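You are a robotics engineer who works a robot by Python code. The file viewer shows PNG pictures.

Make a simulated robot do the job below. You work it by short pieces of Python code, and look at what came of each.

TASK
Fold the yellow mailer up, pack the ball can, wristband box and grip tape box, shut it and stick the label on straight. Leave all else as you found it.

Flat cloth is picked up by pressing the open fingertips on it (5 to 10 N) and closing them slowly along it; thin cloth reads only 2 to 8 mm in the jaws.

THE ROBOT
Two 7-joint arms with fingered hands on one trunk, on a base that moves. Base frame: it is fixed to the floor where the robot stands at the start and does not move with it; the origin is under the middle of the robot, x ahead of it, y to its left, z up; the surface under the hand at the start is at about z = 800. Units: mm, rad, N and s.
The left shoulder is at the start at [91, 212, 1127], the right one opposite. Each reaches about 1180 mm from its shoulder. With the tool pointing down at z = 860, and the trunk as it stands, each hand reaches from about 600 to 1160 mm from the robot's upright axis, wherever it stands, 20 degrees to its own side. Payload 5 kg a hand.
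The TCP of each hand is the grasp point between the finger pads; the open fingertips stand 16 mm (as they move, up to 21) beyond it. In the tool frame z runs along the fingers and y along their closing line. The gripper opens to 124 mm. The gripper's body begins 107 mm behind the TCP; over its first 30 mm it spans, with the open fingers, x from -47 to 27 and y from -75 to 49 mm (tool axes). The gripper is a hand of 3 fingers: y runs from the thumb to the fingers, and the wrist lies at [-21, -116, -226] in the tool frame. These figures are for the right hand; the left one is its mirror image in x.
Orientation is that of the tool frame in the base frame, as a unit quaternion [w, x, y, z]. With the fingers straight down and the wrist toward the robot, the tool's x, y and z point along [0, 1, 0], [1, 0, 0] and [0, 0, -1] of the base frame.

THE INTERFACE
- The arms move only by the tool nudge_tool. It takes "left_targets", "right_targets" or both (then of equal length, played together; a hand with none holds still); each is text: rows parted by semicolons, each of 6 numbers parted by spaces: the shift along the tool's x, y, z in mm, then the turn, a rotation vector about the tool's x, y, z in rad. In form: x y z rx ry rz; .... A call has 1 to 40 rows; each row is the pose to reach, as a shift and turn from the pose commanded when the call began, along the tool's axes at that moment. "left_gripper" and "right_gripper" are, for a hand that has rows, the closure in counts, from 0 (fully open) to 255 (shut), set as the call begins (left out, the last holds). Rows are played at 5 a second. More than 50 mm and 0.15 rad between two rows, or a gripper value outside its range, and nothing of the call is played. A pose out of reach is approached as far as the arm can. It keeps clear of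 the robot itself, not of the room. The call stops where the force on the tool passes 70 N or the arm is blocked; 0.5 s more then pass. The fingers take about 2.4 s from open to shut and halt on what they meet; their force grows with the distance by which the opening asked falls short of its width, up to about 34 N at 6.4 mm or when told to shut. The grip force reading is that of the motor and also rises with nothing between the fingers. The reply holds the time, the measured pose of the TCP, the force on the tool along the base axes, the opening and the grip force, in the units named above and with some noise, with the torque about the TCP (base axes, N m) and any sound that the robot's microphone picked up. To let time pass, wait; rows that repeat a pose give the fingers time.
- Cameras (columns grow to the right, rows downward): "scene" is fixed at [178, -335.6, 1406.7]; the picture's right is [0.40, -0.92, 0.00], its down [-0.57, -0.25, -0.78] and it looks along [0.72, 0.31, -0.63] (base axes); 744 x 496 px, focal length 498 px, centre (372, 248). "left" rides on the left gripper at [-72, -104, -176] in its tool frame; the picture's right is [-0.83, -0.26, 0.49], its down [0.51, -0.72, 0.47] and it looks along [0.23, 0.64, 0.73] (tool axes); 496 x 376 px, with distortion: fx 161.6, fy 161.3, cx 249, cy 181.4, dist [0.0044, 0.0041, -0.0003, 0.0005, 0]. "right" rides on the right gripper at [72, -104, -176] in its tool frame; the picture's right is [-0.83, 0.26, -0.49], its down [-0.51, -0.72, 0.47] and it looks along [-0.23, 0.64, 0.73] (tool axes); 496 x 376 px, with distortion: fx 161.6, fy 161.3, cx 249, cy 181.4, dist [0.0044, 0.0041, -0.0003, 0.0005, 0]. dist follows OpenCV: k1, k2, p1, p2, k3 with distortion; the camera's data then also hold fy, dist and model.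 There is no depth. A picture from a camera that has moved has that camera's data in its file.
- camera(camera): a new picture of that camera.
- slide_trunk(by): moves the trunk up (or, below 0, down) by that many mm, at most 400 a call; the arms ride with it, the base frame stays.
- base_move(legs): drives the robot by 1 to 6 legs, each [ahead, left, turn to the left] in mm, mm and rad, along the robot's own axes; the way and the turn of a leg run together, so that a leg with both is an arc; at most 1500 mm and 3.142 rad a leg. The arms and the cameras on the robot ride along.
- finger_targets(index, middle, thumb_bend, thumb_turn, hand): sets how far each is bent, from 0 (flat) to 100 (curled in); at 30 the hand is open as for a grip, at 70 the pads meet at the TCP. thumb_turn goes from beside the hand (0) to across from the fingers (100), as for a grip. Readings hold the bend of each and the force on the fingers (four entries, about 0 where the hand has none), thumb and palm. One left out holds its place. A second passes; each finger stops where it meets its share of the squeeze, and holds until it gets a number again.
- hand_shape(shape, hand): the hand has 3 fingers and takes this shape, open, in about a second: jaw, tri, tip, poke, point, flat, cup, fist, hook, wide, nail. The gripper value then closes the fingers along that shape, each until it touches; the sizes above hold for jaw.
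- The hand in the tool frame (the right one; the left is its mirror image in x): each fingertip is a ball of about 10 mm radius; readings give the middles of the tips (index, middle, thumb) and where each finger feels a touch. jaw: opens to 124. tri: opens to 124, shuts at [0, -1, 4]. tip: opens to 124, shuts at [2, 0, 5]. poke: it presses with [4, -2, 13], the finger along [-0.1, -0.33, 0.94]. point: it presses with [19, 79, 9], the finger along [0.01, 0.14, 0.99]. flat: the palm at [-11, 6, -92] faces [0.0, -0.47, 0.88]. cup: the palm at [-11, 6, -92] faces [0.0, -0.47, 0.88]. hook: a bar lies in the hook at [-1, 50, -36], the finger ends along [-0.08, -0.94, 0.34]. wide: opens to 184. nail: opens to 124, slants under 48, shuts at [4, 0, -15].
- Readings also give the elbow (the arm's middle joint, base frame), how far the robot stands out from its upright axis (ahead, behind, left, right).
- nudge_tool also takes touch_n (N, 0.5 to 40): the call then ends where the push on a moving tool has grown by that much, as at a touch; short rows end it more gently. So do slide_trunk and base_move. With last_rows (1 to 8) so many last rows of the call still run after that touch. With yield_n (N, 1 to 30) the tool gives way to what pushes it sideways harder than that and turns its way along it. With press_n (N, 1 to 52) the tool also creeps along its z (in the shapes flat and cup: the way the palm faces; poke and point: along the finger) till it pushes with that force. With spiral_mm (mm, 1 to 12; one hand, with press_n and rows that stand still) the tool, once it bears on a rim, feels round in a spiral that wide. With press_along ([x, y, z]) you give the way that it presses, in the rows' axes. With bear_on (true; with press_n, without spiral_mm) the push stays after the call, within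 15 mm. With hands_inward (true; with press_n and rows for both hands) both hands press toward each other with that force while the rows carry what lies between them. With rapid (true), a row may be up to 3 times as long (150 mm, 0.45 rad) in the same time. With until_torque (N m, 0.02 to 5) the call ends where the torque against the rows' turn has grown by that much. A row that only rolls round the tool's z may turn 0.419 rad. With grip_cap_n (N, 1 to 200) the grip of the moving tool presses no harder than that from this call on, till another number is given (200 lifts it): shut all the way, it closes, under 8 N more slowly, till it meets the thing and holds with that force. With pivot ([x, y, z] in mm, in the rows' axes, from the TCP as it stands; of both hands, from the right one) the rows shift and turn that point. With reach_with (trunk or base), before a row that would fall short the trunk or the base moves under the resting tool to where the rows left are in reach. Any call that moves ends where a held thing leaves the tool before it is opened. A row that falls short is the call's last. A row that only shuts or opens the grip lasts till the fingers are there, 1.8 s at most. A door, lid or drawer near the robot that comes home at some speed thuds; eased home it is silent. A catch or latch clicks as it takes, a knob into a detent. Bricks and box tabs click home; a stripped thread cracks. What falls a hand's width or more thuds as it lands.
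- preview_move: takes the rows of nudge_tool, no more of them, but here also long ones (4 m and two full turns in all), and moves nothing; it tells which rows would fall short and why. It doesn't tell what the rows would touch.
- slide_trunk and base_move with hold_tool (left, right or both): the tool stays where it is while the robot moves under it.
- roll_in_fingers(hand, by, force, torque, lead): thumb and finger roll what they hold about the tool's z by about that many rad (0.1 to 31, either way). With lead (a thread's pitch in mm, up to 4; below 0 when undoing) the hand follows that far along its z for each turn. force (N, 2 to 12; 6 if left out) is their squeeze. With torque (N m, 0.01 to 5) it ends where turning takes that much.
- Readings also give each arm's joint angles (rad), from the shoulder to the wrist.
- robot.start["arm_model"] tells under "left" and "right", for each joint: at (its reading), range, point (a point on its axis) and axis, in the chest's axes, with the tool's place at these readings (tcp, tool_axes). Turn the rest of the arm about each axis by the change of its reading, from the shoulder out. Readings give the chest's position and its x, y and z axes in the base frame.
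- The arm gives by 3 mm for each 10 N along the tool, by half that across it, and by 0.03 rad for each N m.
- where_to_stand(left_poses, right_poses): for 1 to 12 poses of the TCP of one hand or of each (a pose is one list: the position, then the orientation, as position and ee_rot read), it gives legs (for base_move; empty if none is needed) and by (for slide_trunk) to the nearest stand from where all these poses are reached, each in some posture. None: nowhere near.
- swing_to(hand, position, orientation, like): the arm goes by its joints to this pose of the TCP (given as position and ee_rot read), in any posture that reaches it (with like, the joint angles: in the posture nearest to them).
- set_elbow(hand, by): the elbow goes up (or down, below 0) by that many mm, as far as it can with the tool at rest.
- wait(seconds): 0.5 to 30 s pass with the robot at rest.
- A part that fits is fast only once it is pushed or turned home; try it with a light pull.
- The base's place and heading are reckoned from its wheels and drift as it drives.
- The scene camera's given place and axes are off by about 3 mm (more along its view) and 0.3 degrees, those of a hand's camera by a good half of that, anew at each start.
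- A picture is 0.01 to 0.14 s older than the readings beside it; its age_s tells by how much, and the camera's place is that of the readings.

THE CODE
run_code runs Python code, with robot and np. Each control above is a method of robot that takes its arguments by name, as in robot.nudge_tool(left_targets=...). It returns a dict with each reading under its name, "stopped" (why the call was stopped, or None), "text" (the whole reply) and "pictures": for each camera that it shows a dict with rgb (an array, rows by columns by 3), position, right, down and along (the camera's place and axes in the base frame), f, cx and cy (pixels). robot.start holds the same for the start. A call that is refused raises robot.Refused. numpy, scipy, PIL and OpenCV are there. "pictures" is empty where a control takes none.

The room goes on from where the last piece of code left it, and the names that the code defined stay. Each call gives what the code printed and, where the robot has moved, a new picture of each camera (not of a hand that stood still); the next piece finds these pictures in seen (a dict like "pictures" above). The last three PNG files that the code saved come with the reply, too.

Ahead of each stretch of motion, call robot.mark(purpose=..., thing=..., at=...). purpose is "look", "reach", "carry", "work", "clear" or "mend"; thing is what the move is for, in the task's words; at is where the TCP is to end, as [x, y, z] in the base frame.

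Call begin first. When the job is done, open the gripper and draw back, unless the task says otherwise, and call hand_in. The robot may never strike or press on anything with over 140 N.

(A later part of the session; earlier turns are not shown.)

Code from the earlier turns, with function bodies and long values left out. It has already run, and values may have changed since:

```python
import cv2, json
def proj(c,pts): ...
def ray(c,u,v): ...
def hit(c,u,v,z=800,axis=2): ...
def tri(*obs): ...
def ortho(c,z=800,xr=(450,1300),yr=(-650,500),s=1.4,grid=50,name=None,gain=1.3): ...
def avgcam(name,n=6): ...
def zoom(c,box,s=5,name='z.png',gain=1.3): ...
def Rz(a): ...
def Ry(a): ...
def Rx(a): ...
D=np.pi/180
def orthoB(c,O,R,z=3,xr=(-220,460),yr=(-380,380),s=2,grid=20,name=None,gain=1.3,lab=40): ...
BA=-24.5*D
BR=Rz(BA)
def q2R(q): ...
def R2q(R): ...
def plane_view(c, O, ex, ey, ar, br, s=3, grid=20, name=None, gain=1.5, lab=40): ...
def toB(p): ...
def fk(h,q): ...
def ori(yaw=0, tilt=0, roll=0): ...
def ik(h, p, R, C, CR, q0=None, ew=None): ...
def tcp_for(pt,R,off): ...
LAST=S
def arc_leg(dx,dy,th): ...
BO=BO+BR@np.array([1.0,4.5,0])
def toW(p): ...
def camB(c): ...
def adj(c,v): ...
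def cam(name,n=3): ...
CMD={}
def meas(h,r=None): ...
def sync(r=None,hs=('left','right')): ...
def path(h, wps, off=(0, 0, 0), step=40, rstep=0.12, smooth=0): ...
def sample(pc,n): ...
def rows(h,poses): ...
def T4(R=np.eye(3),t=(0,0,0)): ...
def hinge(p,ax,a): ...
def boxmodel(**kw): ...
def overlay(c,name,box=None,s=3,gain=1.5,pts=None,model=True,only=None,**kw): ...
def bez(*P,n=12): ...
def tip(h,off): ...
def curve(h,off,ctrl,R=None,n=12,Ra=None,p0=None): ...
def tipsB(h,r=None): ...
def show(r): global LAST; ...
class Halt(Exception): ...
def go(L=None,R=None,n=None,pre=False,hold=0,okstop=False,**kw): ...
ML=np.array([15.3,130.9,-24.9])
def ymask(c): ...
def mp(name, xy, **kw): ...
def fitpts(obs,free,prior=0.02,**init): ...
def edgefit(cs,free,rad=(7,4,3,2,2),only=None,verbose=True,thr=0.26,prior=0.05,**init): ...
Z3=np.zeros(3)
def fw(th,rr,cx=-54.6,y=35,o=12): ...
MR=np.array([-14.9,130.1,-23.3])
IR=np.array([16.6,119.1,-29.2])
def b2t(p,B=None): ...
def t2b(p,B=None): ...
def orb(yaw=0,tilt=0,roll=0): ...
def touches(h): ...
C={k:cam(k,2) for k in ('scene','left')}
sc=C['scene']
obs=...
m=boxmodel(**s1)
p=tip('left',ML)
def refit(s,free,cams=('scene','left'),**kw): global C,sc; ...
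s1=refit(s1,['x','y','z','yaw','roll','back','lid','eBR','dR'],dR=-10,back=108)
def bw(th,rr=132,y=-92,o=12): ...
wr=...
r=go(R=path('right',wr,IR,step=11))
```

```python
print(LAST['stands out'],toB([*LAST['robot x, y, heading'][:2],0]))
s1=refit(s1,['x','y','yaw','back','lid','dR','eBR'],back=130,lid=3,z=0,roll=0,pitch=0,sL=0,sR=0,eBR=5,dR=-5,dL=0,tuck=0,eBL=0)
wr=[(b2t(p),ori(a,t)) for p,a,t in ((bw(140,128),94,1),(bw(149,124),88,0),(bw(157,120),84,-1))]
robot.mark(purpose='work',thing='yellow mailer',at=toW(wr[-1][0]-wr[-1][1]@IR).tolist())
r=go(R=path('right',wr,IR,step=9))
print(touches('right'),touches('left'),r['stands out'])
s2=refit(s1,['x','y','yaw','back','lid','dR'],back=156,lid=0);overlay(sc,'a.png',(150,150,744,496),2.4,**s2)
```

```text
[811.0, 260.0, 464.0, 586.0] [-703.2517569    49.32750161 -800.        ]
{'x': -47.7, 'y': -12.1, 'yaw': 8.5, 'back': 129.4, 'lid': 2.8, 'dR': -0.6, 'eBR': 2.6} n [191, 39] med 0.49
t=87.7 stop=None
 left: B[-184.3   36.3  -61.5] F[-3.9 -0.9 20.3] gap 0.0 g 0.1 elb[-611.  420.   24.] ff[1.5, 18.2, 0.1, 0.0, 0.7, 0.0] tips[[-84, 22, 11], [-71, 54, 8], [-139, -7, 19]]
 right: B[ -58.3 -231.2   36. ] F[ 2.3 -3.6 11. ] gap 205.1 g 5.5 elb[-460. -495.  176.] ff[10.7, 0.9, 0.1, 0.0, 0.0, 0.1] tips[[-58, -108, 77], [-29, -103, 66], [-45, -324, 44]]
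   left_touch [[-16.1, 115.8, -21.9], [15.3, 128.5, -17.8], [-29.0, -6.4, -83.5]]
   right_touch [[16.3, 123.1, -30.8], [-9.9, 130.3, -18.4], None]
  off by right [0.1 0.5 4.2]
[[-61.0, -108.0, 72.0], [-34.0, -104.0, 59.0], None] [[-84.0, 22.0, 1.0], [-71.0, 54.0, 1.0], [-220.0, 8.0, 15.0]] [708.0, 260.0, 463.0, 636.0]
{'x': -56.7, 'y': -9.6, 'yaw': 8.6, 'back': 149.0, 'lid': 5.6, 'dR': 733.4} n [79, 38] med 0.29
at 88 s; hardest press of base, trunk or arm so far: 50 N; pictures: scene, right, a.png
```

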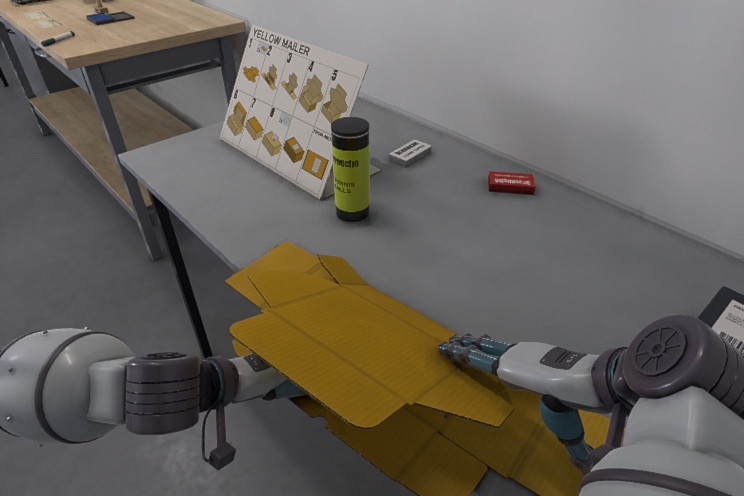

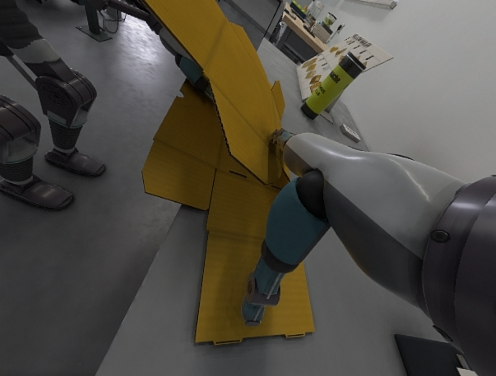

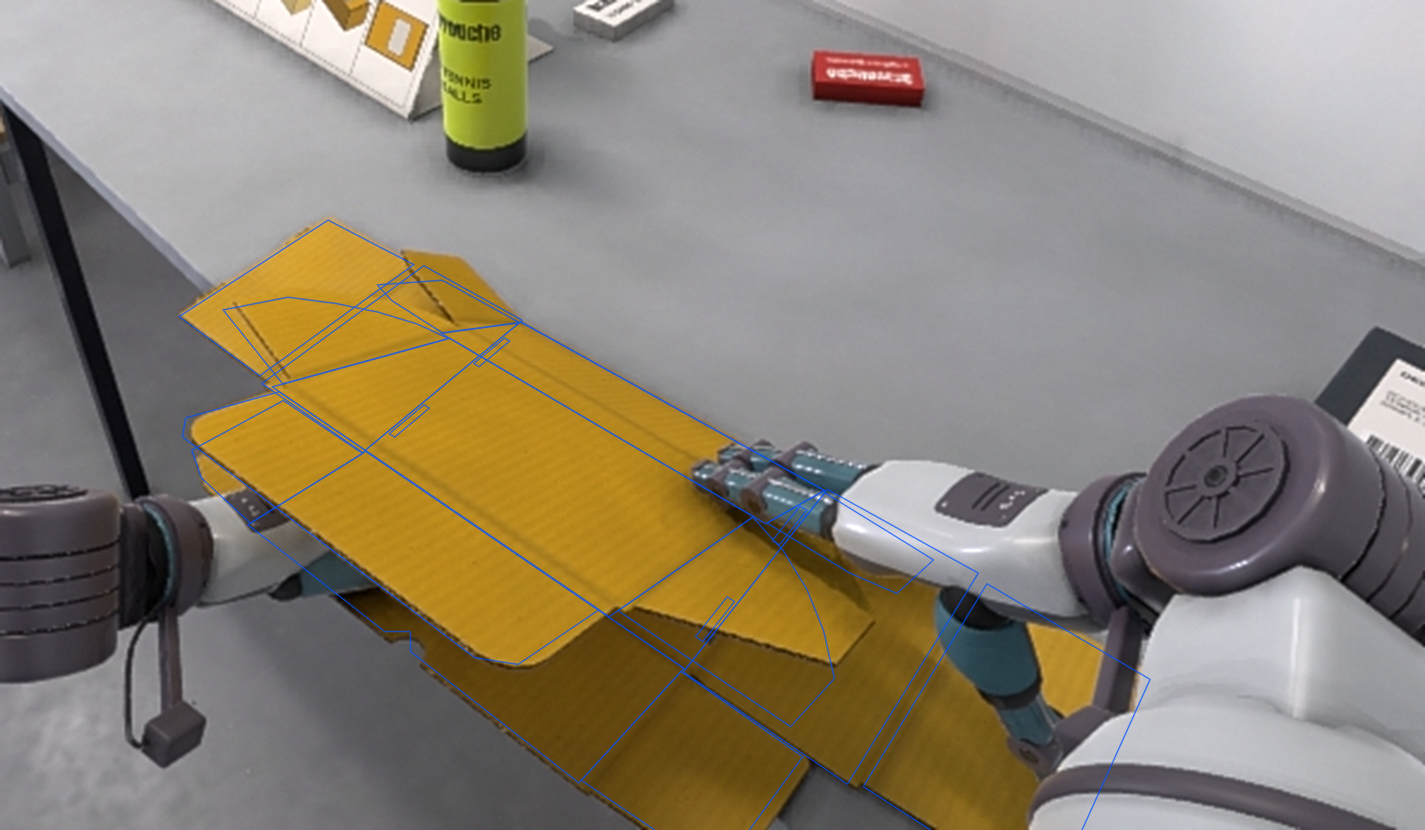

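```python
s2=refit(s1,['x','y','yaw','back','lid','dR','dL'],cams=('scene','right'),back=137,lid=20,dR=0,x=-52)
overlay(sc,'a.png',(150,150,744,496),2.4,**s2)
BX=dict(x=s2['x'],y=s2['y'],yaw=s2['yaw'])
wr=[(b2t(p),ori(a,t)) for p,a,t in ((bw(140,125,-98),88,0),(bw(120,125,-98),94,0),(bw(100,125,-98),98,0),(bw(82,125,-98),100,0),(bw(68,125,-98),100,0))]
robot.mark(purpose='clear',thing='yellow mailer',at=toW(wr[-1][0]-wr[-1][1]@IR).tolist())
r=go(R=path('right',wr,IR,step=18));print(r['stands out'],touches('right'))
```

```text
{'x': -55.7, 'y': -8.9, 'yaw': 8.8, 'back': 130.0, 'lid': 28.7, 'dR': 9.2, 'dL': 8.6} n [87, 78] med 0.47
t=90.8 stop=None
 left: B[-183.6   36.5  -61.7] F[-4.  -1.7 18.7] gap 0.0 g 0.0 elb[-611.  420.   24.] ff[2.1, 16.9, 0.1, 0.0, 1.0, 0.0] tips[[-84, 22, 11], [-71, 53, 9], [-138, -6, 19]]
 right: B[ 132.4 -199.5   82. ] F[-0.5  0.6  1.6] gap 199.8 g 0.2 elb[-257. -366.  254.] ff[0.0, 0.1, 0.0, 0.0, 0.1, 0.2] tips[[96, -86, 113], [124, -68, 108], [171, -284, 92]]
   left_touch [[-15.9, 116.1, -23.1], [15.4, 128.2, -19.0], [-27.9, -8.1, -83.1]]
[927.0, 260.0, 463.0, 500.0] []
at 91 s; hardest press of base, trunk or arm so far: 50 N; pictures: scene, right, left, a.png
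```

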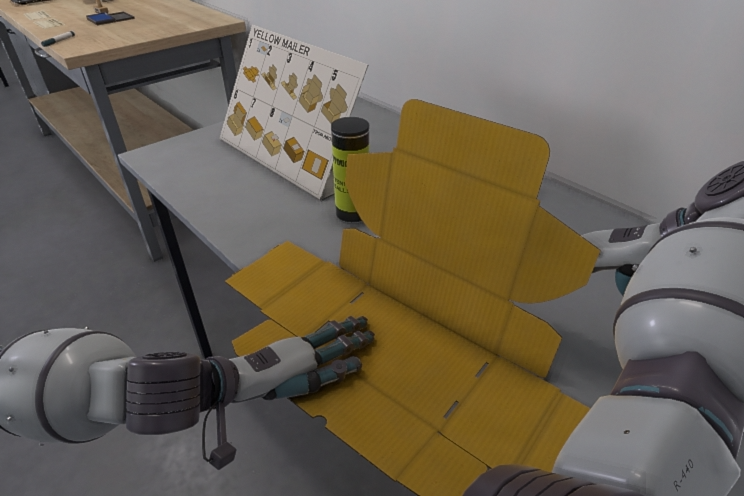

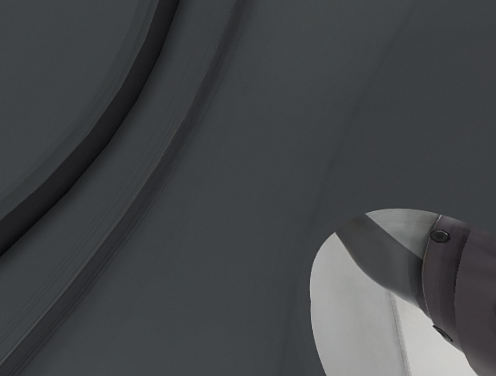

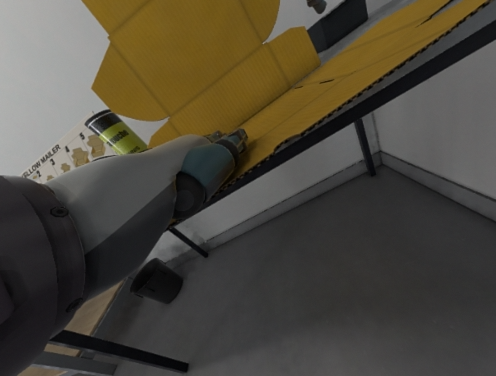

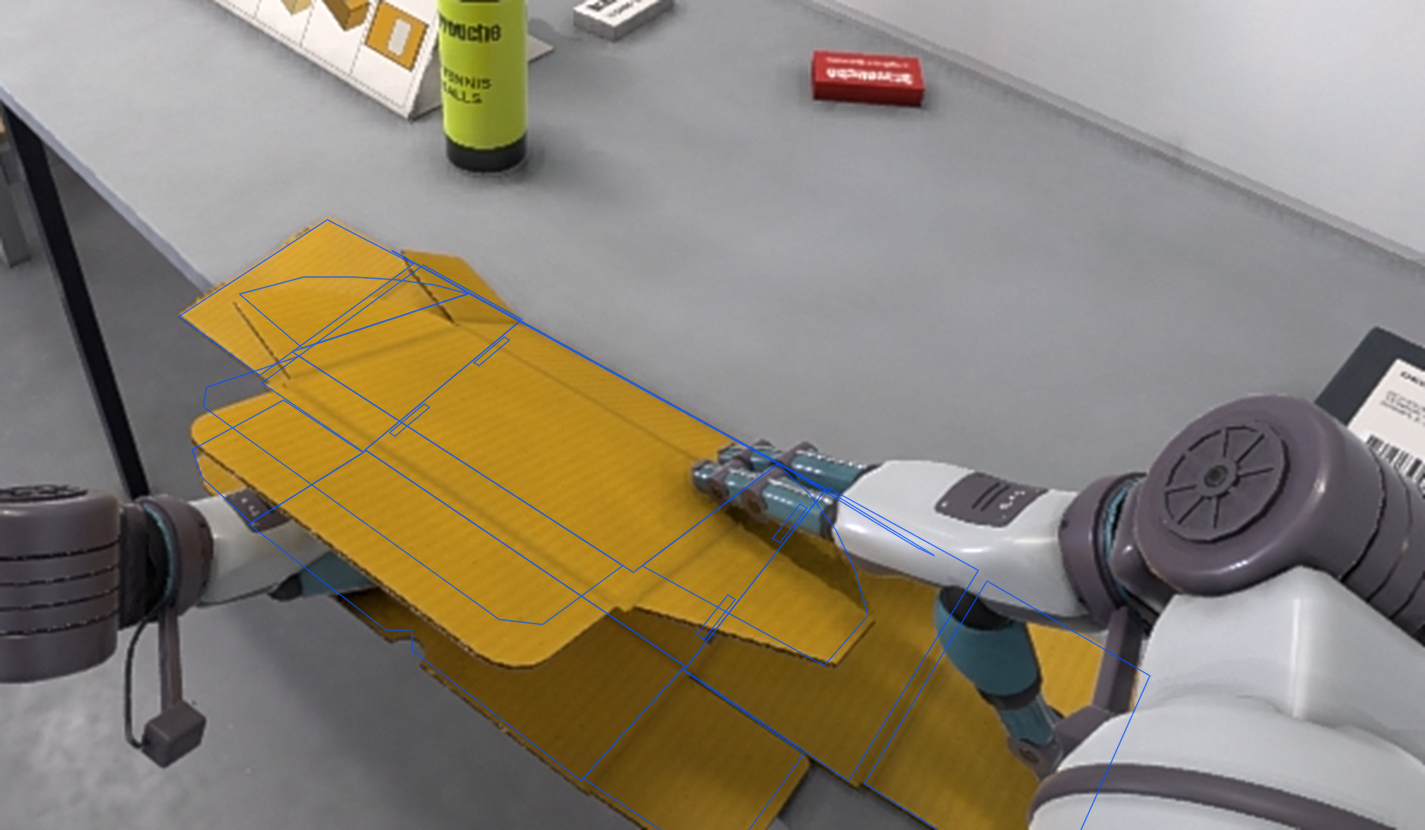

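```python
C={k:cam(k,2) for k in ('scene','left')};sc=C['scene']
obs=[(sc,'iL',(76,330),(286,240)),(sc,'iL',(-76,330),(224,281)),(sc,'dR',(301,-207),(600,250)),(sc,'dR',(246,-207),(588,285)),(sc,'tuck',(411,-106),(547,141)),(sc,'tuck',(411,106),(406,101)),(sc,'dL',(301,207),(349,154)),(sc,'slotR1',(43,-122.5),(482,370)),(sc,'slotR-1',(-43,-122.5),(451,410)),(sc,'slotL1',(43,122.5),(356,297)),(sc,'eBR',(85,-203),(546,378)),(sc,'eBR',(162,-203),(562,340)),(sc,'eBL',(162,203),(343,231)),(sc,'eBL',(85,203),(340,266))]
s1=fitpts(obs,['x','y','yaw','back','lid','eBR','dR','dL','eBL'],prior=0.1,**{**s2,'back':75,'lid':3,'dR':0,'dL':0})
s1=edgefit([sc,C['left']],['x','y','yaw','front','back','lid','tuck','eBR','eBL','dL','dR'],prior=0.15,**s1)
overlay(sc,'a.png',(200,70,744,496),2.6,**s1)
```

```text
{'x': -56.4, 'y': -14.8, 'yaw': 9.0, 'back': 78.8, 'lid': -0.5, 'eBR': -2.6, 'dR': -8.9, 'dL': -4.1, 'eBL': -4.9} res [3.1, 2.9, 0.6, 1.9, 3.0, 1.0, 0.4, 0.1, 0.4, 1.2, 0.6, 2.4, 2.4, 1.0]
{'x': -56.5, 'y': -14.5, 'yaw': 8.7, 'front': 10.0, 'back': 77.5, 'lid': 1.2, 'tuck': -1.7, 'eBR': -3.4, 'eBL': -3.5, 'dL': 0.4, 'dR': -11.5} n [134, 60] med 0.51
at 91 s; hardest press of base, trunk or arm so far: 50 N; pictures: a.png
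```

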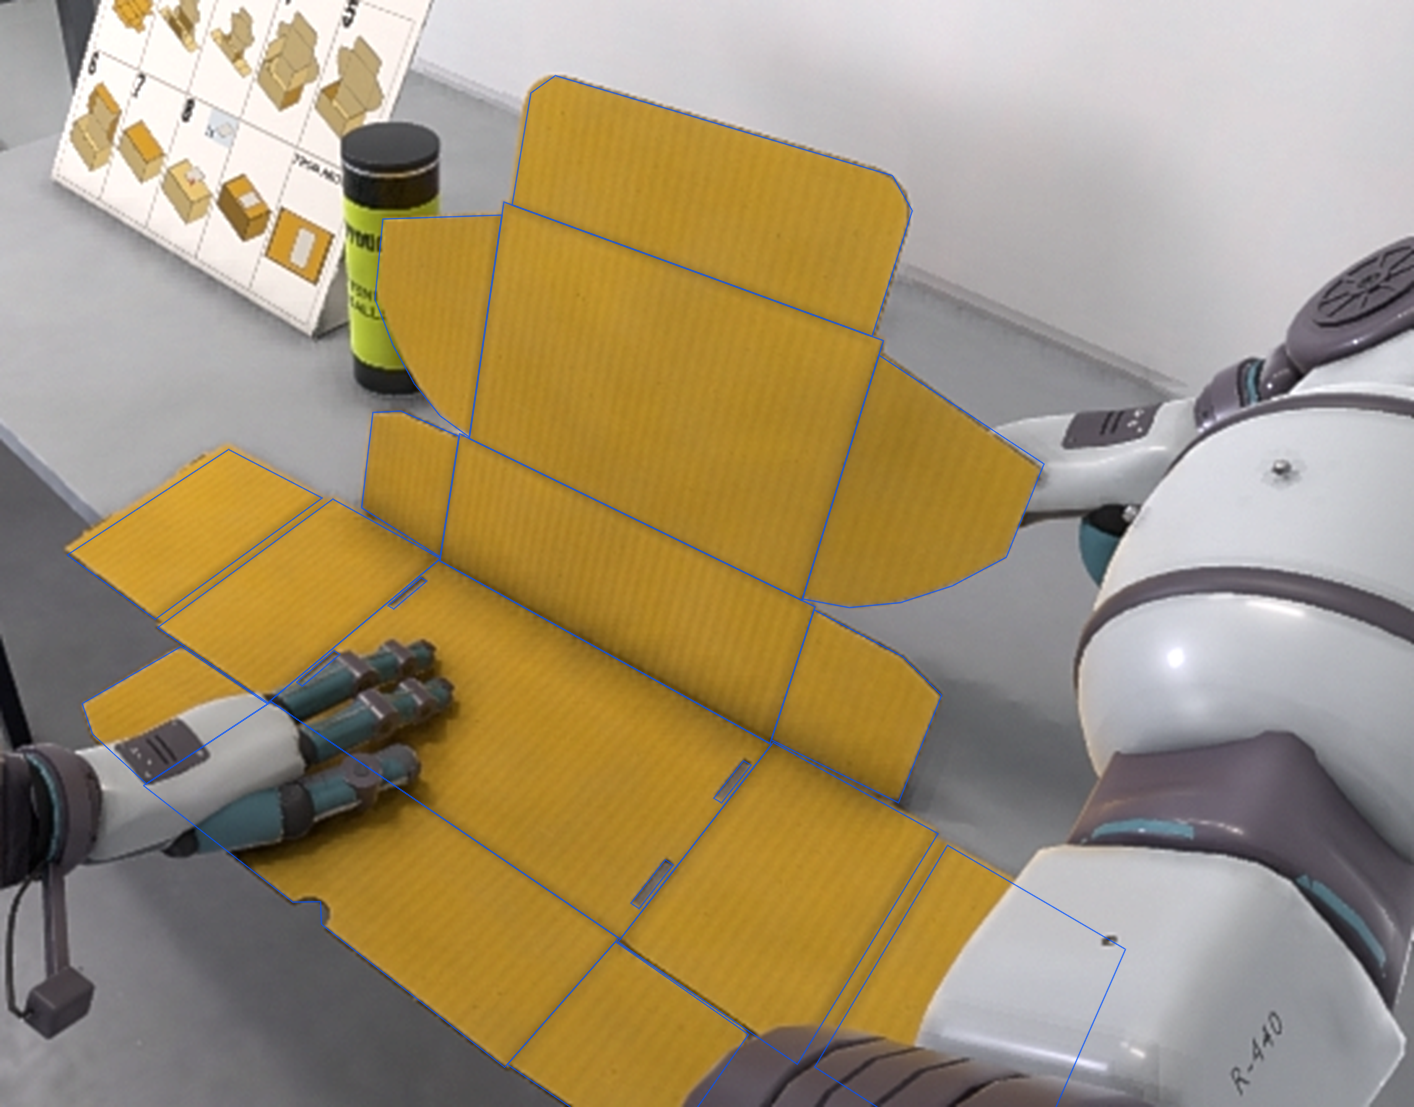

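```python
BX=dict(x=-56.5,y=-14.5,yaw=8.7);print(t2b(tip('right',IR)))
def earpt(phi,rho,H,g=-1,front=False,o=11,z=30):
    # g=-1 right side, +1 left side; tip centre on the ear's outer face
    f=phi*D;s=-1 if front else 1
    u=np.array([-s*np.sin(f),g*np.cos(f)]);n=np.array([s*np.cos(f),g*np.sin(f)])
    q=np.array([H,126*g])+rho*u+o*n;return np.array([q[0],q[1],z])
Rr=orb(87,-5);dIM=Rr@(MR-IR);print(dIM)
w0=curve('right',IR,[b2t((160,-120,95)),b2t((145,-185,45)),b2t((108,-185,30))],Rr,n=8)
w1=[(b2t(earpt(f,q,84)),Rr) for f,q in ((0,59),(15,61),(30,63),(45,66),(60,69))]
w1+=[(b2t(earpt(f,q,85,z=23))-orb(a,-5)@(MR-IR),orb(a,-5)) for f,q,a in ((78,42,85),(95,52,82),(110,58,78),(125,61,74),(138,62,70),(150,62,68))]
print([t2b(p).round().tolist() for p,_ in w1])
robot.mark(purpose='work',thing='yellow mailer',at=toW(w1[-1][0]-w1[-1][1]@IR).tolist())
r=go(R=path('right',w0+w1,IR,step=15));print(r['stands out'],touches('right'))
```

```text
[140.76071668 -92.34277671 112.4027027 ]
[30.30696266 13.52085567 -6.83626189]
[[95.0, -185.0, 30.0], [79.0, -188.0, 30.0], [62.0, -186.0, 30.0], [45.0, -180.0, 30.0], [30.0, -170.0, 30.0], [14.0, -153.0, 30.0], [-0.0, -138.0, 30.0], [-6.0, -120.0, 30.0], [-4.0, -101.0, 30.0], [2.0, -86.0, 30.0], [11.0, -76.0, 30.0]]
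t=96.1 stop=None
 left: B[-183.6   36.4  -61.4] F[-3.6 -1.3 19.7] gap 118.9 g 0.2 elb[-613.  420.   26.] ff[1.2, 18.3, 0.1, 0.0, 0.6, 0.1] tips[[-83, 22, 11], [-71, 53, 9], [-140, -18, 18]]
 right: B[ -46.4 -208.9   10.7] F[0.5 0.8 0.3] gap 199.4 g 0.0 elb[-446. -488.  175.] ff[0.1, 0.0, 0.0, 0.0, 0.0, 0.1] tips[[-34, -88, 31], [-2, -83, 24], [-44, -301, 29]]
   left_touch [[-15.8, 116.0, -23.3], [15.1, 129.6, -18.9], [-18.9, -12.4, -93.0]]
[716.0, 260.0, 463.0, 627.0] []
at 96 s; hardest press of base, trunk or arm so far: 50 N; pictures: scene, right
```

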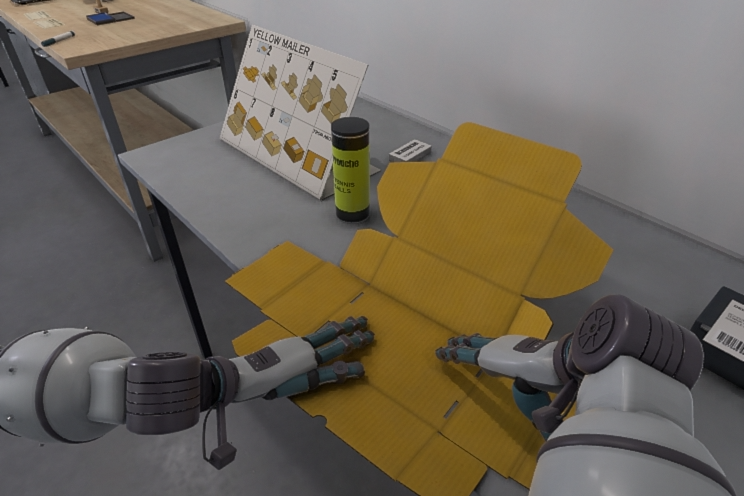

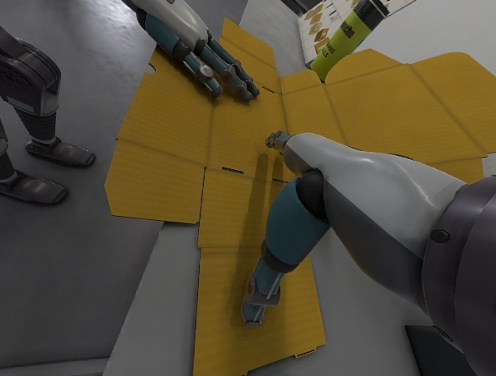

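```python
C={k:cam(k,2) for k in ('scene','left','right')};sc=C['scene']
obs=[(sc,'iL',(76,330),(286,240)),(sc,'iL',(-76,330),(224,281)),(sc,'dR',(301,-207),(613,250)),(sc,'dR',(246,-207),(597,279)),(sc,'tuck',(411,-106),(579,157)),(sc,'tuck',(411,106),(461,124)),(sc,'dL',(301,207),(391,163)),(sc,'slotR-1',(-43,-122.5),(451,410)),(sc,'slotL1',(43,122.5),(356,297)),(sc,'eBR',(162,-203),(551,323)),(sc,'eBL',(162,203),(358,231)),(sc,'eBL',(85,203),(340,266))]
s1=fitpts(obs,['x','y','yaw','back','lid','eBR','dR','dL','eBL'],prior=0.1,**{**s1,'back':55,'eBR':50})
s1=edgefit([sc,C['left']],['x','y','yaw','front','back','lid','tuck','eBR','eBL','dL','dR'],prior=0.15,**s1)
overlay(sc,'a.png',(200,70,744,496),2.6,**s1);overlay(C['left'],'b.png',(30,0,430,250),3.5,gain=2,**s1)
```

```text
{'x': -56.0, 'y': -13.3, 'yaw': 8.8, 'back': 44.7, 'lid': -0.0, 'eBR': 40.7, 'dR': -8.0, 'dL': -8.1, 'eBL': -6.4} res [2.5, 2.0, 1.2, 3.2, 1.9, 1.3, 0.5, 1.1, 0.5, 0.2, 1.3, 0.4]
{'x': -55.2, 'y': -13.9, 'yaw': 8.7, 'front': 8.7, 'back': 43.7, 'lid': -0.9, 'tuck': 1.2, 'eBR': 37.4, 'eBL': -3.3, 'dL': -1.8, 'dR': -7.6} n [139, 113] med 0.45
at 96 s; hardest press of base, trunk or arm so far: 50 N; pictures: a.png, b.png
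```

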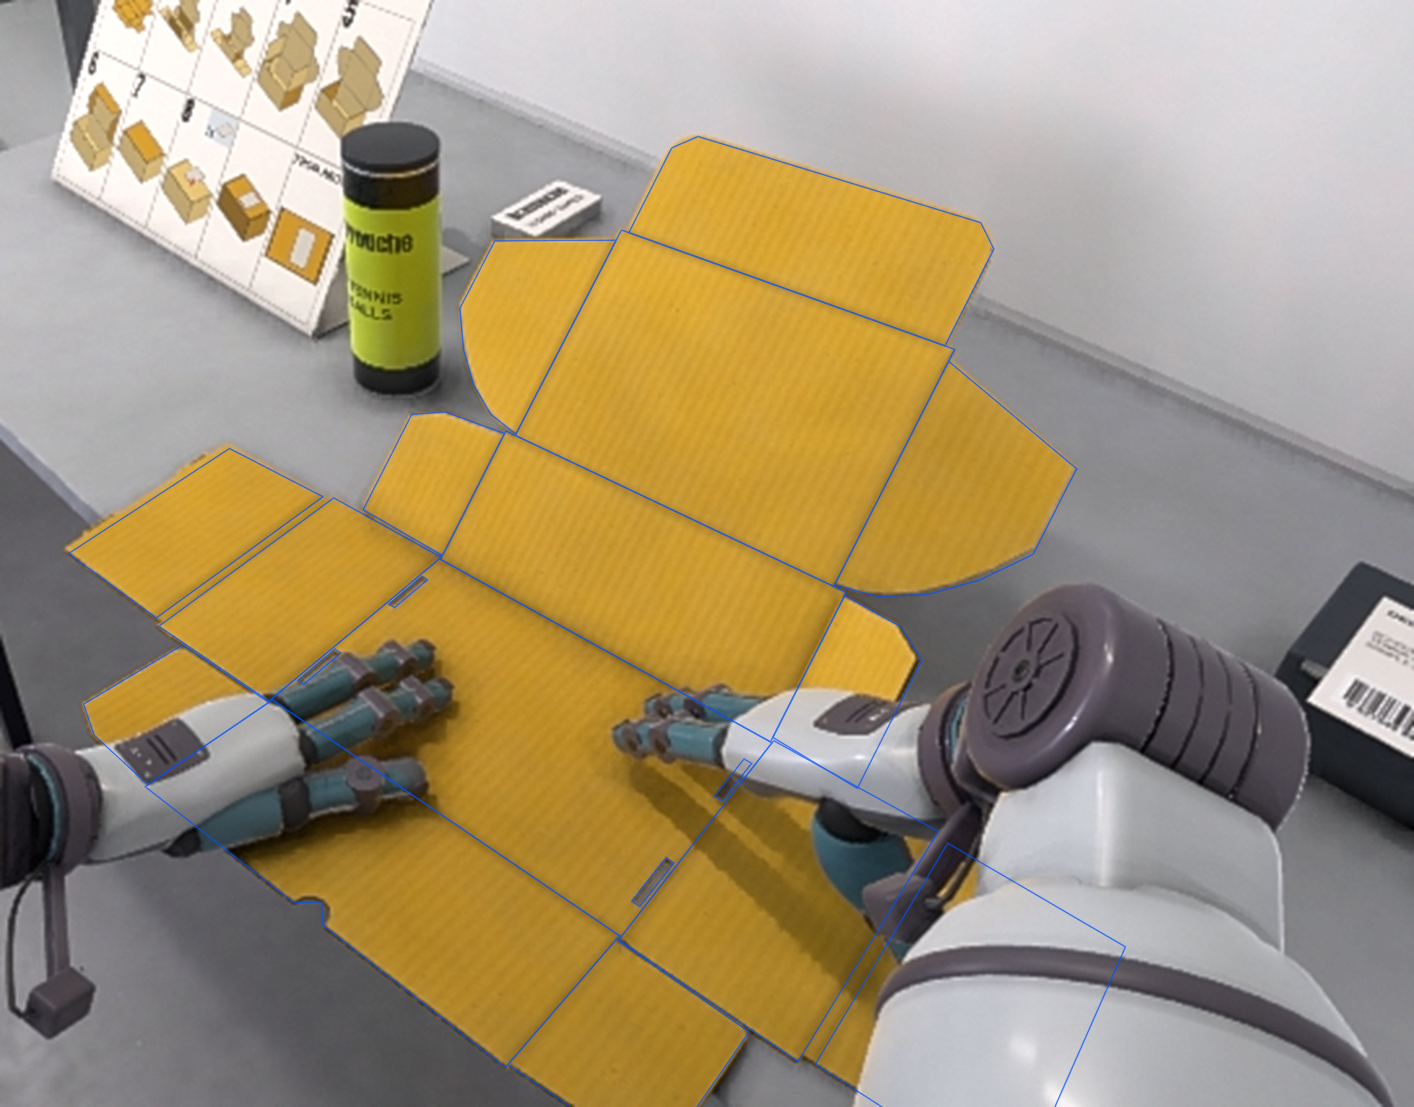

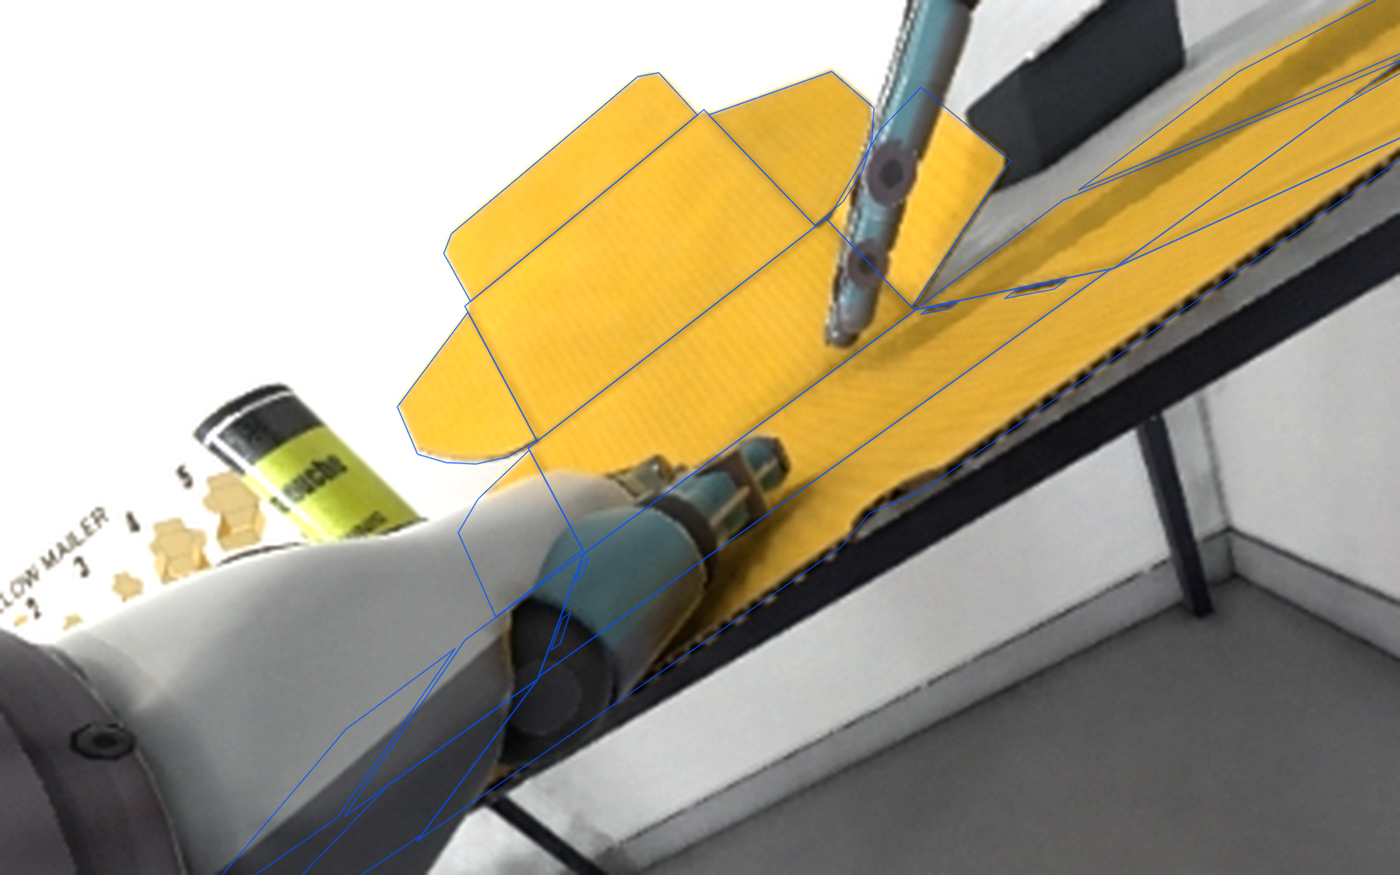

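```python
SCB={k:v for k,v in C['scene'].items() if k!='rgb'}
def cam(name,n=2):
    c=avgcam(name,n)
    return {**SCB,'rgb':c['rgb']} if name=='scene' else camB(c)
fr=['x','y','yaw'];pre={k:edgefit([C[k]],fr,only=['lid','tuck','dL','dR','eBL','iR','sR','eFR','front','iL','sL'],**s1) for k in C}
robot.mark(purpose='reach',thing='yellow mailer',at=LAST['right_position'])
cl=CMD['left'];ml=meas('left')
r=robot.base_move(legs=[[0,90,0]],hold_tool='both');show(r);print(r['stands out'],toB([*r['robot x, y, heading'][:2],0]),r['robot x, y, heading'])
C={k:cam(k,2) for k in ('scene','left','right')};sc=C['scene']
post={k:edgefit([C[k]],fr,only=['lid','tuck','dL','dR','eBL','iR','sR','eFR','front','iL','sL'],**s1) for k in C}
```

```text
{'x': -55.4, 'y': -13.3, 'yaw': 8.6} n [112] med 0.5
{'x': -54.3, 'y': -16.0, 'yaw': 8.9} n [94] med 0.28
{'x': -55.9, 'y': -15.3, 'yaw': 9.1} n [55] med 0.51
t=98.8 stop=None
 left: B[-183.4   35.4  -60.3] F[-3.4 -0.8 21.5] gap 118.9 g 0.0 elb[-592.  424.    4.] ff[1.4, 19.1, 0.1, 0.1, 0.7, 0.0] tips[[-84, 22, 11], [-71, 53, 10], [-139, -13, 19]]
 right: B[ -46. -212.   12.] F[-0.3 -0.3  1.4] gap 199.4 g 0.1 elb[-470. -433.  201.] ff[0.0, 0.1, 0.0, 0.0, 0.0, 0.0] tips[[-34, -91, 32], [-2, -87, 25], [-43, -304, 30]]
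   left_touch [[-15.8, 114.9, -21.8], [15.2, 128.1, -18.0], [-21.3, -17.2, -89.3]]
[713.0, 260.0, 379.0, 658.0] [-697.45648544  131.86206908 -800.        ] [139.8, 234.9, -0.429]
{'x': -55.3, 'y': -12.9, 'yaw': 8.6} n [110] med 0.49
{'x': -53.8, 'y': -20.9, 'yaw': 9.7} n [88] med 0.35
{'x': -54.1, 'y': -19.0, 'yaw': 9.2} n [75] med 0.44
at 99 s; hardest press of base, trunk or arm so far: 50 N; pictures: scene
```

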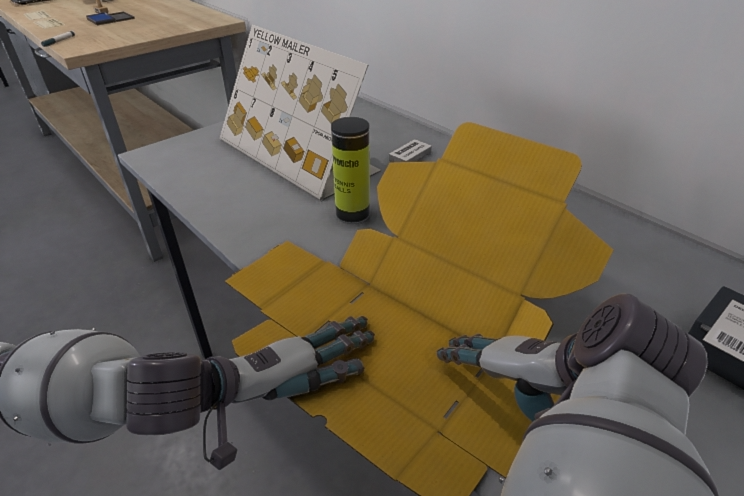

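```python
def reframe(dx,dy,dyaw,about):
    # things appear shifted by (dx,dy,dyaw) in the reckoned frame: move my table frame with them
    global BO,BR,BA
    a=np.array([about[0],about[1],0.]);W={h:(toW(CMD[h][0]),BR@CMD[h][1]) for h in CMD}
    pw=toW(a+[dx,dy,0]);BA+=dyaw*D;BR=Rz(BA);BO=pw-BR@a
    for h in CMD: CMD[h]=(toB(W[h][0]),BR.T@W[h][1])
sync(LAST);m=meas('left');CMD['left']=(m[0]+cl[0]-ml[0],cl[1]@ml[1].T@m[1])
reframe(1.3,-6.5,0.5,(-55,-13));show(LAST)
BX=dict(x=-55.3,y=-13,yaw=8.6)
def side(g=-1,beta=15,yaw=0,roll=0):
    # side grasp at the right (g=-1) or left (g=1) end: fingers behind, tool z inward and beta down
    z=np.array([0,-g*np.cos(beta*D),-np.sin(beta*D)]);y=np.array([1.,0,0]);R=np.stack([np.cross(y,z),y,z],1)
    return Rz((BX['yaw']+yaw)*D)@Ry(roll*D)@R
Rs=side(-1,17,-5)
TH=np.array([0,-40,5.])
w0=curve('right',Z3,[b2t((0,-250,40)),b2t((20,-260,70))],side(-1,45,-10,-20),n=4)
def chest():
    return toB(LAST['chest position']),BR.T@np.array(LAST['chest axes']).T
for pt in ((135,-205,48),(135,-152,45),(33,-137,45),(41,-98,45)):
    q,e,pts=ik('right',b2t(pt)-Rs@TH,Rs,*chest(),q0=np.array(LAST['right_joint angles']));print(pt,round(e,1),q.round(2),pts[3].round(),pts[5].round())
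print(LAST['right_joint angles'],t2b(meas('right')[0]))
```

```text
t=98.8 stop=None
 left: B[-184.2   43.   -60.3] F[-3.4 -0.7 21.5] gap 118.9 g 0.0 elb[-589.  436.    4.] ff[1.4, 19.1, 0.1, 0.1, 0.7, 0.0] tips[[-85, 29, 11], [-71, 60, 10], [-140, -6, 19]]
 right: B[ -49.  -205.6   12. ] F[-0.3 -0.3  1.4] gap 199.4 g 0.1 elb[-475. -423.  201.] ff[0.0, 0.1, 0.0, 0.0, 0.0, 0.0] tips[[-36, -85, 32], [-4, -80, 25], [-47, -297, 30]]
   left_touch [[-15.8, 114.9, -21.8], [15.2, 128.1, -18.0], [-21.3, -17.2, -89.3]]
(135, -205, 48) 0.0 [ 1.03  0.53 -0.16  0.87  1.87 -1.2  -0.16] [-374. -306.  156.] [  47. -426.   95.]
(135, -152, 45) 0.0 [ 0.96  0.51 -0.18  1.02  1.85 -1.11 -0.09] [-395. -296.  134.] [  40. -374.   92.]
(33, -137, 45) 0.0 [ 0.68  0.6  -0.1   1.37  1.87 -1.04  0.01] [-505. -334.  102.] [ -64. -374.   92.]
(41, -98, 45) 0.0 [ 0.68  0.58 -0.15  1.42  1.84 -0.98  0.05] [-504. -326.   96.] [ -62. -335.   92.]
[0.871, 0.86, -0.445, 1.649, 1.429, -1.415, -1.004] [ -22.5367596  -191.38324837   12.        ]
at 99 s; hardest press of base, trunk or arm so far: 50 N; pictures: none, as the robot has not moved
```

```python
def tips_jaw(gap):
    t=np.clip(gap/124,0,1.6);h=10+gap/2;zz=5+5*np.sin(np.pi*min(t,1))-max(0,t-1)*45
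    return np.array([[8.5,h,zz],[-16,h,zz],[0,-h,zz-2]])
TFLAT=np.array([[16,117,-27],[-15,131,-24],[52,68,-58.]]);TSPAT=np.array([[16.6,119,-29],[-15,130,-23],[3.5,-95,-9.]])
def handsph(h,tips):
    S_=[]
    for nm,b,t,L1,L2 in (('idx',(16,47,-87),tips[0],50,47),('mid',(-16,47,-87),tips[1],56,51)):
        b=np.array(b,float);t=np.array(t,float);d=np.linalg.norm(t-b);e=(t-b)/d;dd=min(d,L1+L2-0.2)
        a=(L1*L1-L2*L2+dd*dd)/(2*dd);hh=np.sqrt(max(L1*L1-a*a,0));nn=np.array([0,e[2],-e[1]]);pip=b+e*a*d/dd+nn*hh
        S_+=[(nm+'M',b,15),(nm,(b+pip)/2,12),(nm+'K',pip,16),(nm,(pip+t)/2+nn*3,14),(nm+'T',t,10.5)]
    b=np.array([5,-28,-105.]);t=np.array(tips[2],float);e=(t-b)/np.linalg.norm(t-b);nn=np.array([0,-e[2],e[1]])
    bul=8 if t[1]<-55 or t[1]>30 else 16
    for f,r_,k in ((0,22,0),(0.25,23,0.5),(0.45,17,0.9),(0.72,16,1),(1,10.5,0)): S_.append(('th' if f<1 else 'thT',b+(t-b)*f+nn*bul*k,r_))
    for c_ in ((-11,15,-109),(-14,-28,-137)):
        for dx in (-12,14): S_.append(('palm',np.array(c_)+[dx,0,0],21))
    S_+=[('ring',np.array([-21,-71,-166.]),38),('wrist',np.array([-21,-116,-226.]),62),('cam',np.array([72,-104,-176.]),20),('cam',np.array([40,-95,-180.]),12)]
    P_=np.array([s[1] for s in S_],float)
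    if h=='left': P_[:,0]*=-1
    return [s[0] for s in S_],P_,np.array([s[2] for s in S_],float)
from matplotlib.path import Path as MPath
def pdist(P_,pl):
    e1=pl[1]-pl[0];e1/=np.linalg.norm(e1);n=np.cross(e1,pl[2]-pl[0]);n/=np.linalg.norm(n);e2=np.cross(n,e1)
    q=P_-pl[0];ins=MPath((pl-pl[0])@np.c_[e1,e2]).contains_points(q@np.c_[e1,e2]);d=np.full(len(P_),1e9)
    for a,b in zip(pl,np.roll(pl,-1,0)):
        t=np.clip((P_-a)@(b-a)/((b-a)@(b-a)),0,1);d=np.minimum(d,np.linalg.norm(P_-a-t[:,None]*(b-a),axis=1))
    return np.where(ins,np.abs(q@n),d)
CAN=np.array([143.,328.])
def clear(h,p,R,tips,st,lim=8,other=None):
    nm,P_,rr=handsph(h,tips);P_=P_@R.T+p;out=[]
    items={n:pdist(P_,pl)-1-rr for n,pl in boxmodel(**st).items() if not n.startswith('slot')}
    items['table']=np.where(P_[:,0]>-143,P_[:,2],np.hypot(P_[:,0]+143,np.maximum(P_[:,2],0)))-rr
    items['roomwall']=P_[:,1]+585-rr-10
    if CAN is not None: items['can']=np.hypot(np.maximum(np.linalg.norm(P_[:,:2]-CAN,axis=1)-35,0),np.maximum(P_[:,2]-196,0))-rr
    if other is not None:
        oh='left' if h=='right' else 'right';n2,Q,r2=handsph(oh,other[2]);Q=Q@other[1].T+other[0]
        items['otherhand']=(np.linalg.norm(P_[:,None]-Q[None],axis=2)-r2[None]).min(1)-rr-10
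    for n,d in items.items():
        if d.min()<lim: out.append(f'{n}:{nm[int(d.argmin())]} {d.min():.0f}')
    return out
def check(h,pc,tips,st,n=10,**kw):
    for i,(p,R) in enumerate(sample(pc,n)):
        o=clear(h,p,R,tips(i/(n-1)) if callable(tips) else tips,st(i/(n-1)) if callable(st) else st,**kw)
        if o: print(' ',i,t2b(p).round(),o)
s1.update(BX)
R1=side(-1,28,-5)
w0=curve('right',MR,[b2t((28,-160,35)),b2t((35,-225,60)),b2t((120,-262,75)),b2t((190,-268,85))],R1,n=14)
check('right',path('right',w0,MR),TSPAT,s1);go(R=path('right',w0,MR),pre=True);print(t2b(w0[-1][0]-R1@MR))
print('jaw there',clear('right',w0[-1][0]-R1@MR,R1,tips_jaw(124),s1))
for pt,th,ph in (((135,-205,48),44,37),((135,-155,45),44,37),((100,-155,45),70,45),((65,-155,45),88,55),((42,-152,45),88,72),((33,-137,45),85,90),((35,-117,45),80,115),((41,-98,45),78,135)):
    print(pt,clear('right',b2t(pt)-Rs@TH,Rs,tips_jaw(60),{**s1,'back':th,'eBR':ph}))
```

```text
Traceback (most recent call last):
  File "code57", line 21, in <module>
    from matplotlib.path import Path as MPath
ModuleNotFoundError: No module named 'matplotlib'
at 99 s; hardest press of base, trunk or arm so far: 50 N; pictures: none, as the robot has not moved
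```

```python
def pdist(P_,pl):
    e1=pl[1]-pl[0];e1=e1/np.linalg.norm(e1);n=np.cross(e1,pl[2]-pl[0]);n/=np.linalg.norm(n);e2=np.cross(n,e1)
    q=P_-pl[0];poly=((pl-pl[0])@np.c_[e1,e2]).astype(np.float32);ins=np.array([cv2.pointPolygonTest(poly,(float(a),float(b)),False)>0 for a,b in q@np.c_[e1,e2]]);d=np.full(len(P_),1e9)
    for a,b in zip(pl,np.roll(pl,-1,0)):
        t=np.clip((P_-a)@(b-a)/((b-a)@(b-a)),0,1);d=np.minimum(d,np.linalg.norm(P_-a-t[:,None]*(b-a),axis=1))
    return np.where(ins,np.abs(q@n),d)
CAN=np.array([143.,328.])
def clear(h,p,R,tips,st,lim=8,other=None):
    nm,P_,rr=handsph(h,tips);P_=P_@R.T+p;out=[]
    items={n:pdist(P_,pl)-1-rr for n,pl in boxmodel(**st).items() if not n.startswith('slot')}
    items['table']=np.where(P_[:,0]>-143,P_[:,2],np.hypot(P_[:,0]+143,np.maximum(P_[:,2],0)))-rr
    items['roomwall']=P_[:,1]+585-rr-10
    if CAN is not None: items['can']=np.hypot(np.maximum(np.linalg.norm(P_[:,:2]-CAN,axis=1)-35,0),np.maximum(P_[:,2]-196,0))-rr
    if other is not None:
        oh='left' if h=='right' else 'right';n2,Q,r2=handsph(oh,other[2]);Q=Q@other[1].T+other[0]
        items['otherhand']=(np.linalg.norm(P_[:,None]-Q[None],axis=2)-r2[None]).min(1)-rr-10
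    for n,d in items.items():
        if d.min()<lim: out.append(f'{n}:{nm[int(d.argmin())]} {d.min():.0f}')
    return out
def check(h,pc,tips,st,n=10,**kw):
    for i,(p,R) in enumerate(sample(pc,n)):
        o=clear(h,p,R,tips(i/(n-1)) if callable(tips) else tips,st(i/(n-1)) if callable(st) else st,**kw)
        if o: print(' ',i,t2b(p).round(),o)
s1.update(BX)
R1=side(-1,28,-5)
w0=curve('right',MR,[b2t((28,-160,35)),b2t((35,-225,60)),b2t((120,-262,75)),b2t((190,-268,85))],R1,n=14)
check('right',path('right',w0,MR),TSPAT,s1);go(R=path('right',w0,MR),pre=True);print(t2b(w0[-1][0]-R1@MR))
print('jaw there',clear('right',w0[-1][0]-R1@MR,R1,tips_jaw(124),s1))
for pt,th,ph in (((135,-205,48),44,37),((135,-155,45),44,37),((100,-155,45),70,45),((65,-155,45),88,55),((42,-152,45),88,72),((33,-137,45),85,90),((35,-117,45),80,115),((41,-98,45),78,135)):
    print(pt,clear('right',b2t(pt)-Rs@TH,Rs,tips_jaw(60),{**s1,'back':th,'eBR':ph}))
```

```text
1 [ -54. -226.    8.] ['table:thT 3']
  2 [ -62. -240.   11.] ['table:thT 2']
  3 [ -63. -250.   17.] ['eBR:midT -3', 'table:thT 5']
14 every row is in reach
[  62.79776232 -229.19813649   87.21723172]
jaw there []
(135, -205, 48) []
(135, -155, 45) []
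(100, -155, 45) []
(65, -155, 45) ['eBR:thT 0']
(42, -152, 45) ['eBR:thT -2']
(33, -137, 45) ['eBR:thT -3']
(35, -117, 45) ['eBR:thT -0']
(41, -98, 45) ['eBR:thT 0']
at 99 s; hardest press of base, trunk or arm so far: 50 N; pictures: scene
```

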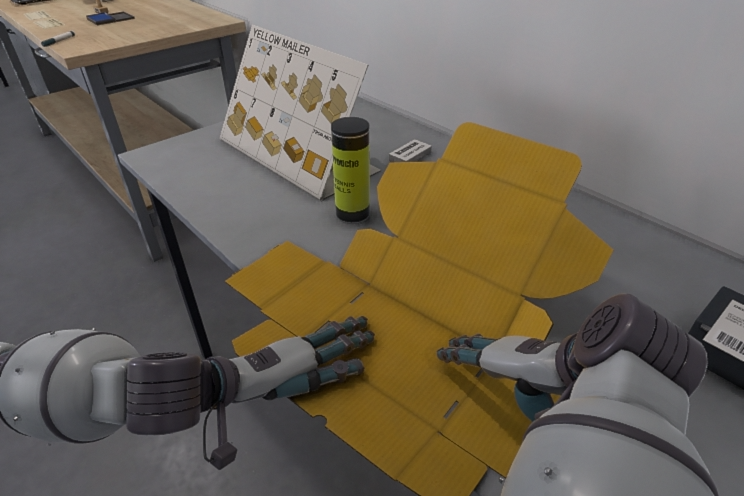

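```python
w0=curve('right',MR,[b2t((10,-160,60)),b2t((10,-255,75)),b2t((130,-275,80)),b2t((235,-275,80))],R1,n=14)
check('right',path('right',w0,MR),TSPAT,s1)
robot.mark(purpose='mend',thing='yellow mailer',at=toW(b2t((135,-155,45))-Rs@TH).tolist())
r=go(R=path('right',w0,MR,step=32))
r=robot.hand_shape(shape='jaw',hand='right')
w1=curve('right',TH,[b2t((115,-235,55)),b2t((135,-200,47)),b2t((128,-158,45))],Rs,n=8)
check('right',path('right',w1,TH),lambda t:tips_jaw(max(60,124-100*t)),s1)
r=go(R=path('right',w1,TH,step=18),right_gripper=131,grip_cap_n=12);print(r['right_fingertips'])
w2=[(b2t(p),None) for p in ((100,-155,45),(65,-155,45),(43,-152,45),(33,-138,45))]
robot.mark(purpose='work',thing='yellow mailer',at=toW(b2t((41,-98,45))-Rs@TH).tolist())
r=go(R=path('right',w2,TH,step=12));print(touches('right'))
```

```text
t=102.8 stop=None
 left: B[-182.1   42.9  -59.9] F[ 0.  -0.1  3. ] gap 118.9 g 0.1 elb[-592.  437.    4.] ff[0.4, 0.9, 0.0, 0.0, 0.9, 0.0] tips[[-83, 28, 11], [-69, 61, 11], [-138, -6, 20]]
 right: B[  84.3 -230.7   82.7] F[ 0.3 -0.1  0.7] gap 199.4 g 0.1 elb[-455. -384.  166.] ff[0.1, 0.1, 0.0, 0.0, 0.1, 0.0] tips[[204, -242, 110], [216, -250, 81], [-4, -257, 68]]
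   left_touch [[-16.3, 116.0, -21.9], [16.0, 128.8, -16.7], [-20.0, -21.8, -92.7]]
  9 [ 167. -166.   46.] ['eBR:th 6']
t=105.6 stop=None
 left: B[-182.5   43.   -58.2] F[-0.7  1.3  3.2] gap 118.9 g 0.0 elb[-592.  437.    4.] ff[0.0, 2.9, 0.0, 0.0, 0.7, 0.0] tips[[-85, 29, 14], [-70, 60, 13], [-140, -6, 23]]
 right: B[ 135.3 -151.8   44.7] F[ 0.6  0.3 -0.1] gap 59.5 g 0.1 elb[-400. -311.  138.] ff[0.0, 0.0, 0.0, 0.0, 0.0, 0.1] tips[[174, -143, 51], [175, -148, 29], [95, -151, 44]]
   left_touch [None, [14.8, 127.9, -16.5], [-16.3, -27.3, -95.3]]
[[7.8, 39.0, 4.6], [-14.7, 39.5, 5.3], [0.1, -40.0, 4.0]]
t=107.9 stop=None
 left: B[-182.4   43.   -58.5] F[-0.  -0.4  3. ] gap 118.9 g 0.1 elb[-592.  437.    4.] ff[0.1, 2.4, 0.1, 0.1, 0.8, 0.0] tips[[-84, 29, 13], [-70, 60, 13], [-139, -4, 21]]
 right: B[  36.5 -146.8   44.9] F[-0.4 -0.5  0. ] gap 60.1 g 0.0 elb[-506. -349.  110.] ff[0.0, 0.1, 0.0, 0.1, 0.7, 0.0] tips[[76, -137, 50], [76, -144, 29], [-5, -146, 44]]
   left_touch [None, [15.2, 128.0, -16.8], [-17.6, -26.1, -94.9]]
   right_touch [None, None, [4.7, -46.9, 15.7]]
[None, None, [-11.0, -134.0, 45.0]]
at 108 s; hardest press of base, trunk or arm so far: 50 N; pictures: scene, right
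```

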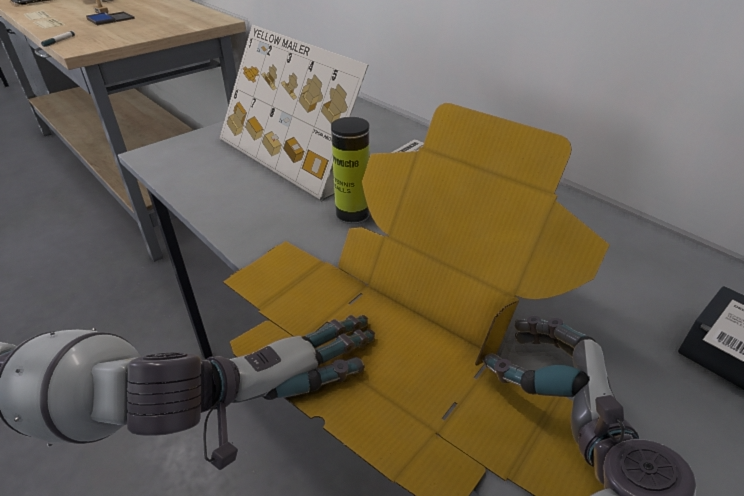

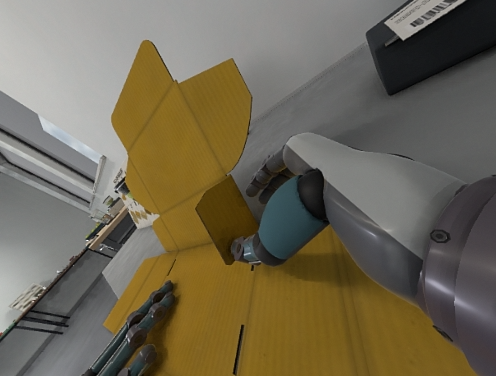

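```python
sync(LAST,['left'])
s1=refit(s1,['x','y','yaw','back','lid','eBR','dR','dL'],cams=('scene','right'),back=60,eBR=88)
overlay(sc,'a.png',(300,90,744,496),2.6,**s1);overlay(C['right'],'b.png',(50,20,400,376),3.2,**s1)
print([t2b(p).round() for p in tipsB('right')],[t2b(p).round() for p in boxmodel(**s1)['eBR']])
```

```text
{'x': -58.5, 'y': -14.5, 'yaw': 8.8, 'back': 60.5, 'lid': -0.4, 'eBR': 85.6, 'dR': -8.4, 'dL': 0.5} n [141, 106] med 0.48
[array([ 111., -142.,   50.]), array([ 110., -149.,   29.]), array([  30., -139.,   44.])] [array([  80., -127.,    5.]), array([  13., -133.,   43.]), array([  51., -133.,  110.]), array([  79., -131.,  108.]), array([ 126., -127.,   86.])]
at 108 s; hardest press of base, trunk or arm so far: 50 N; pictures: a.png, b.png
```

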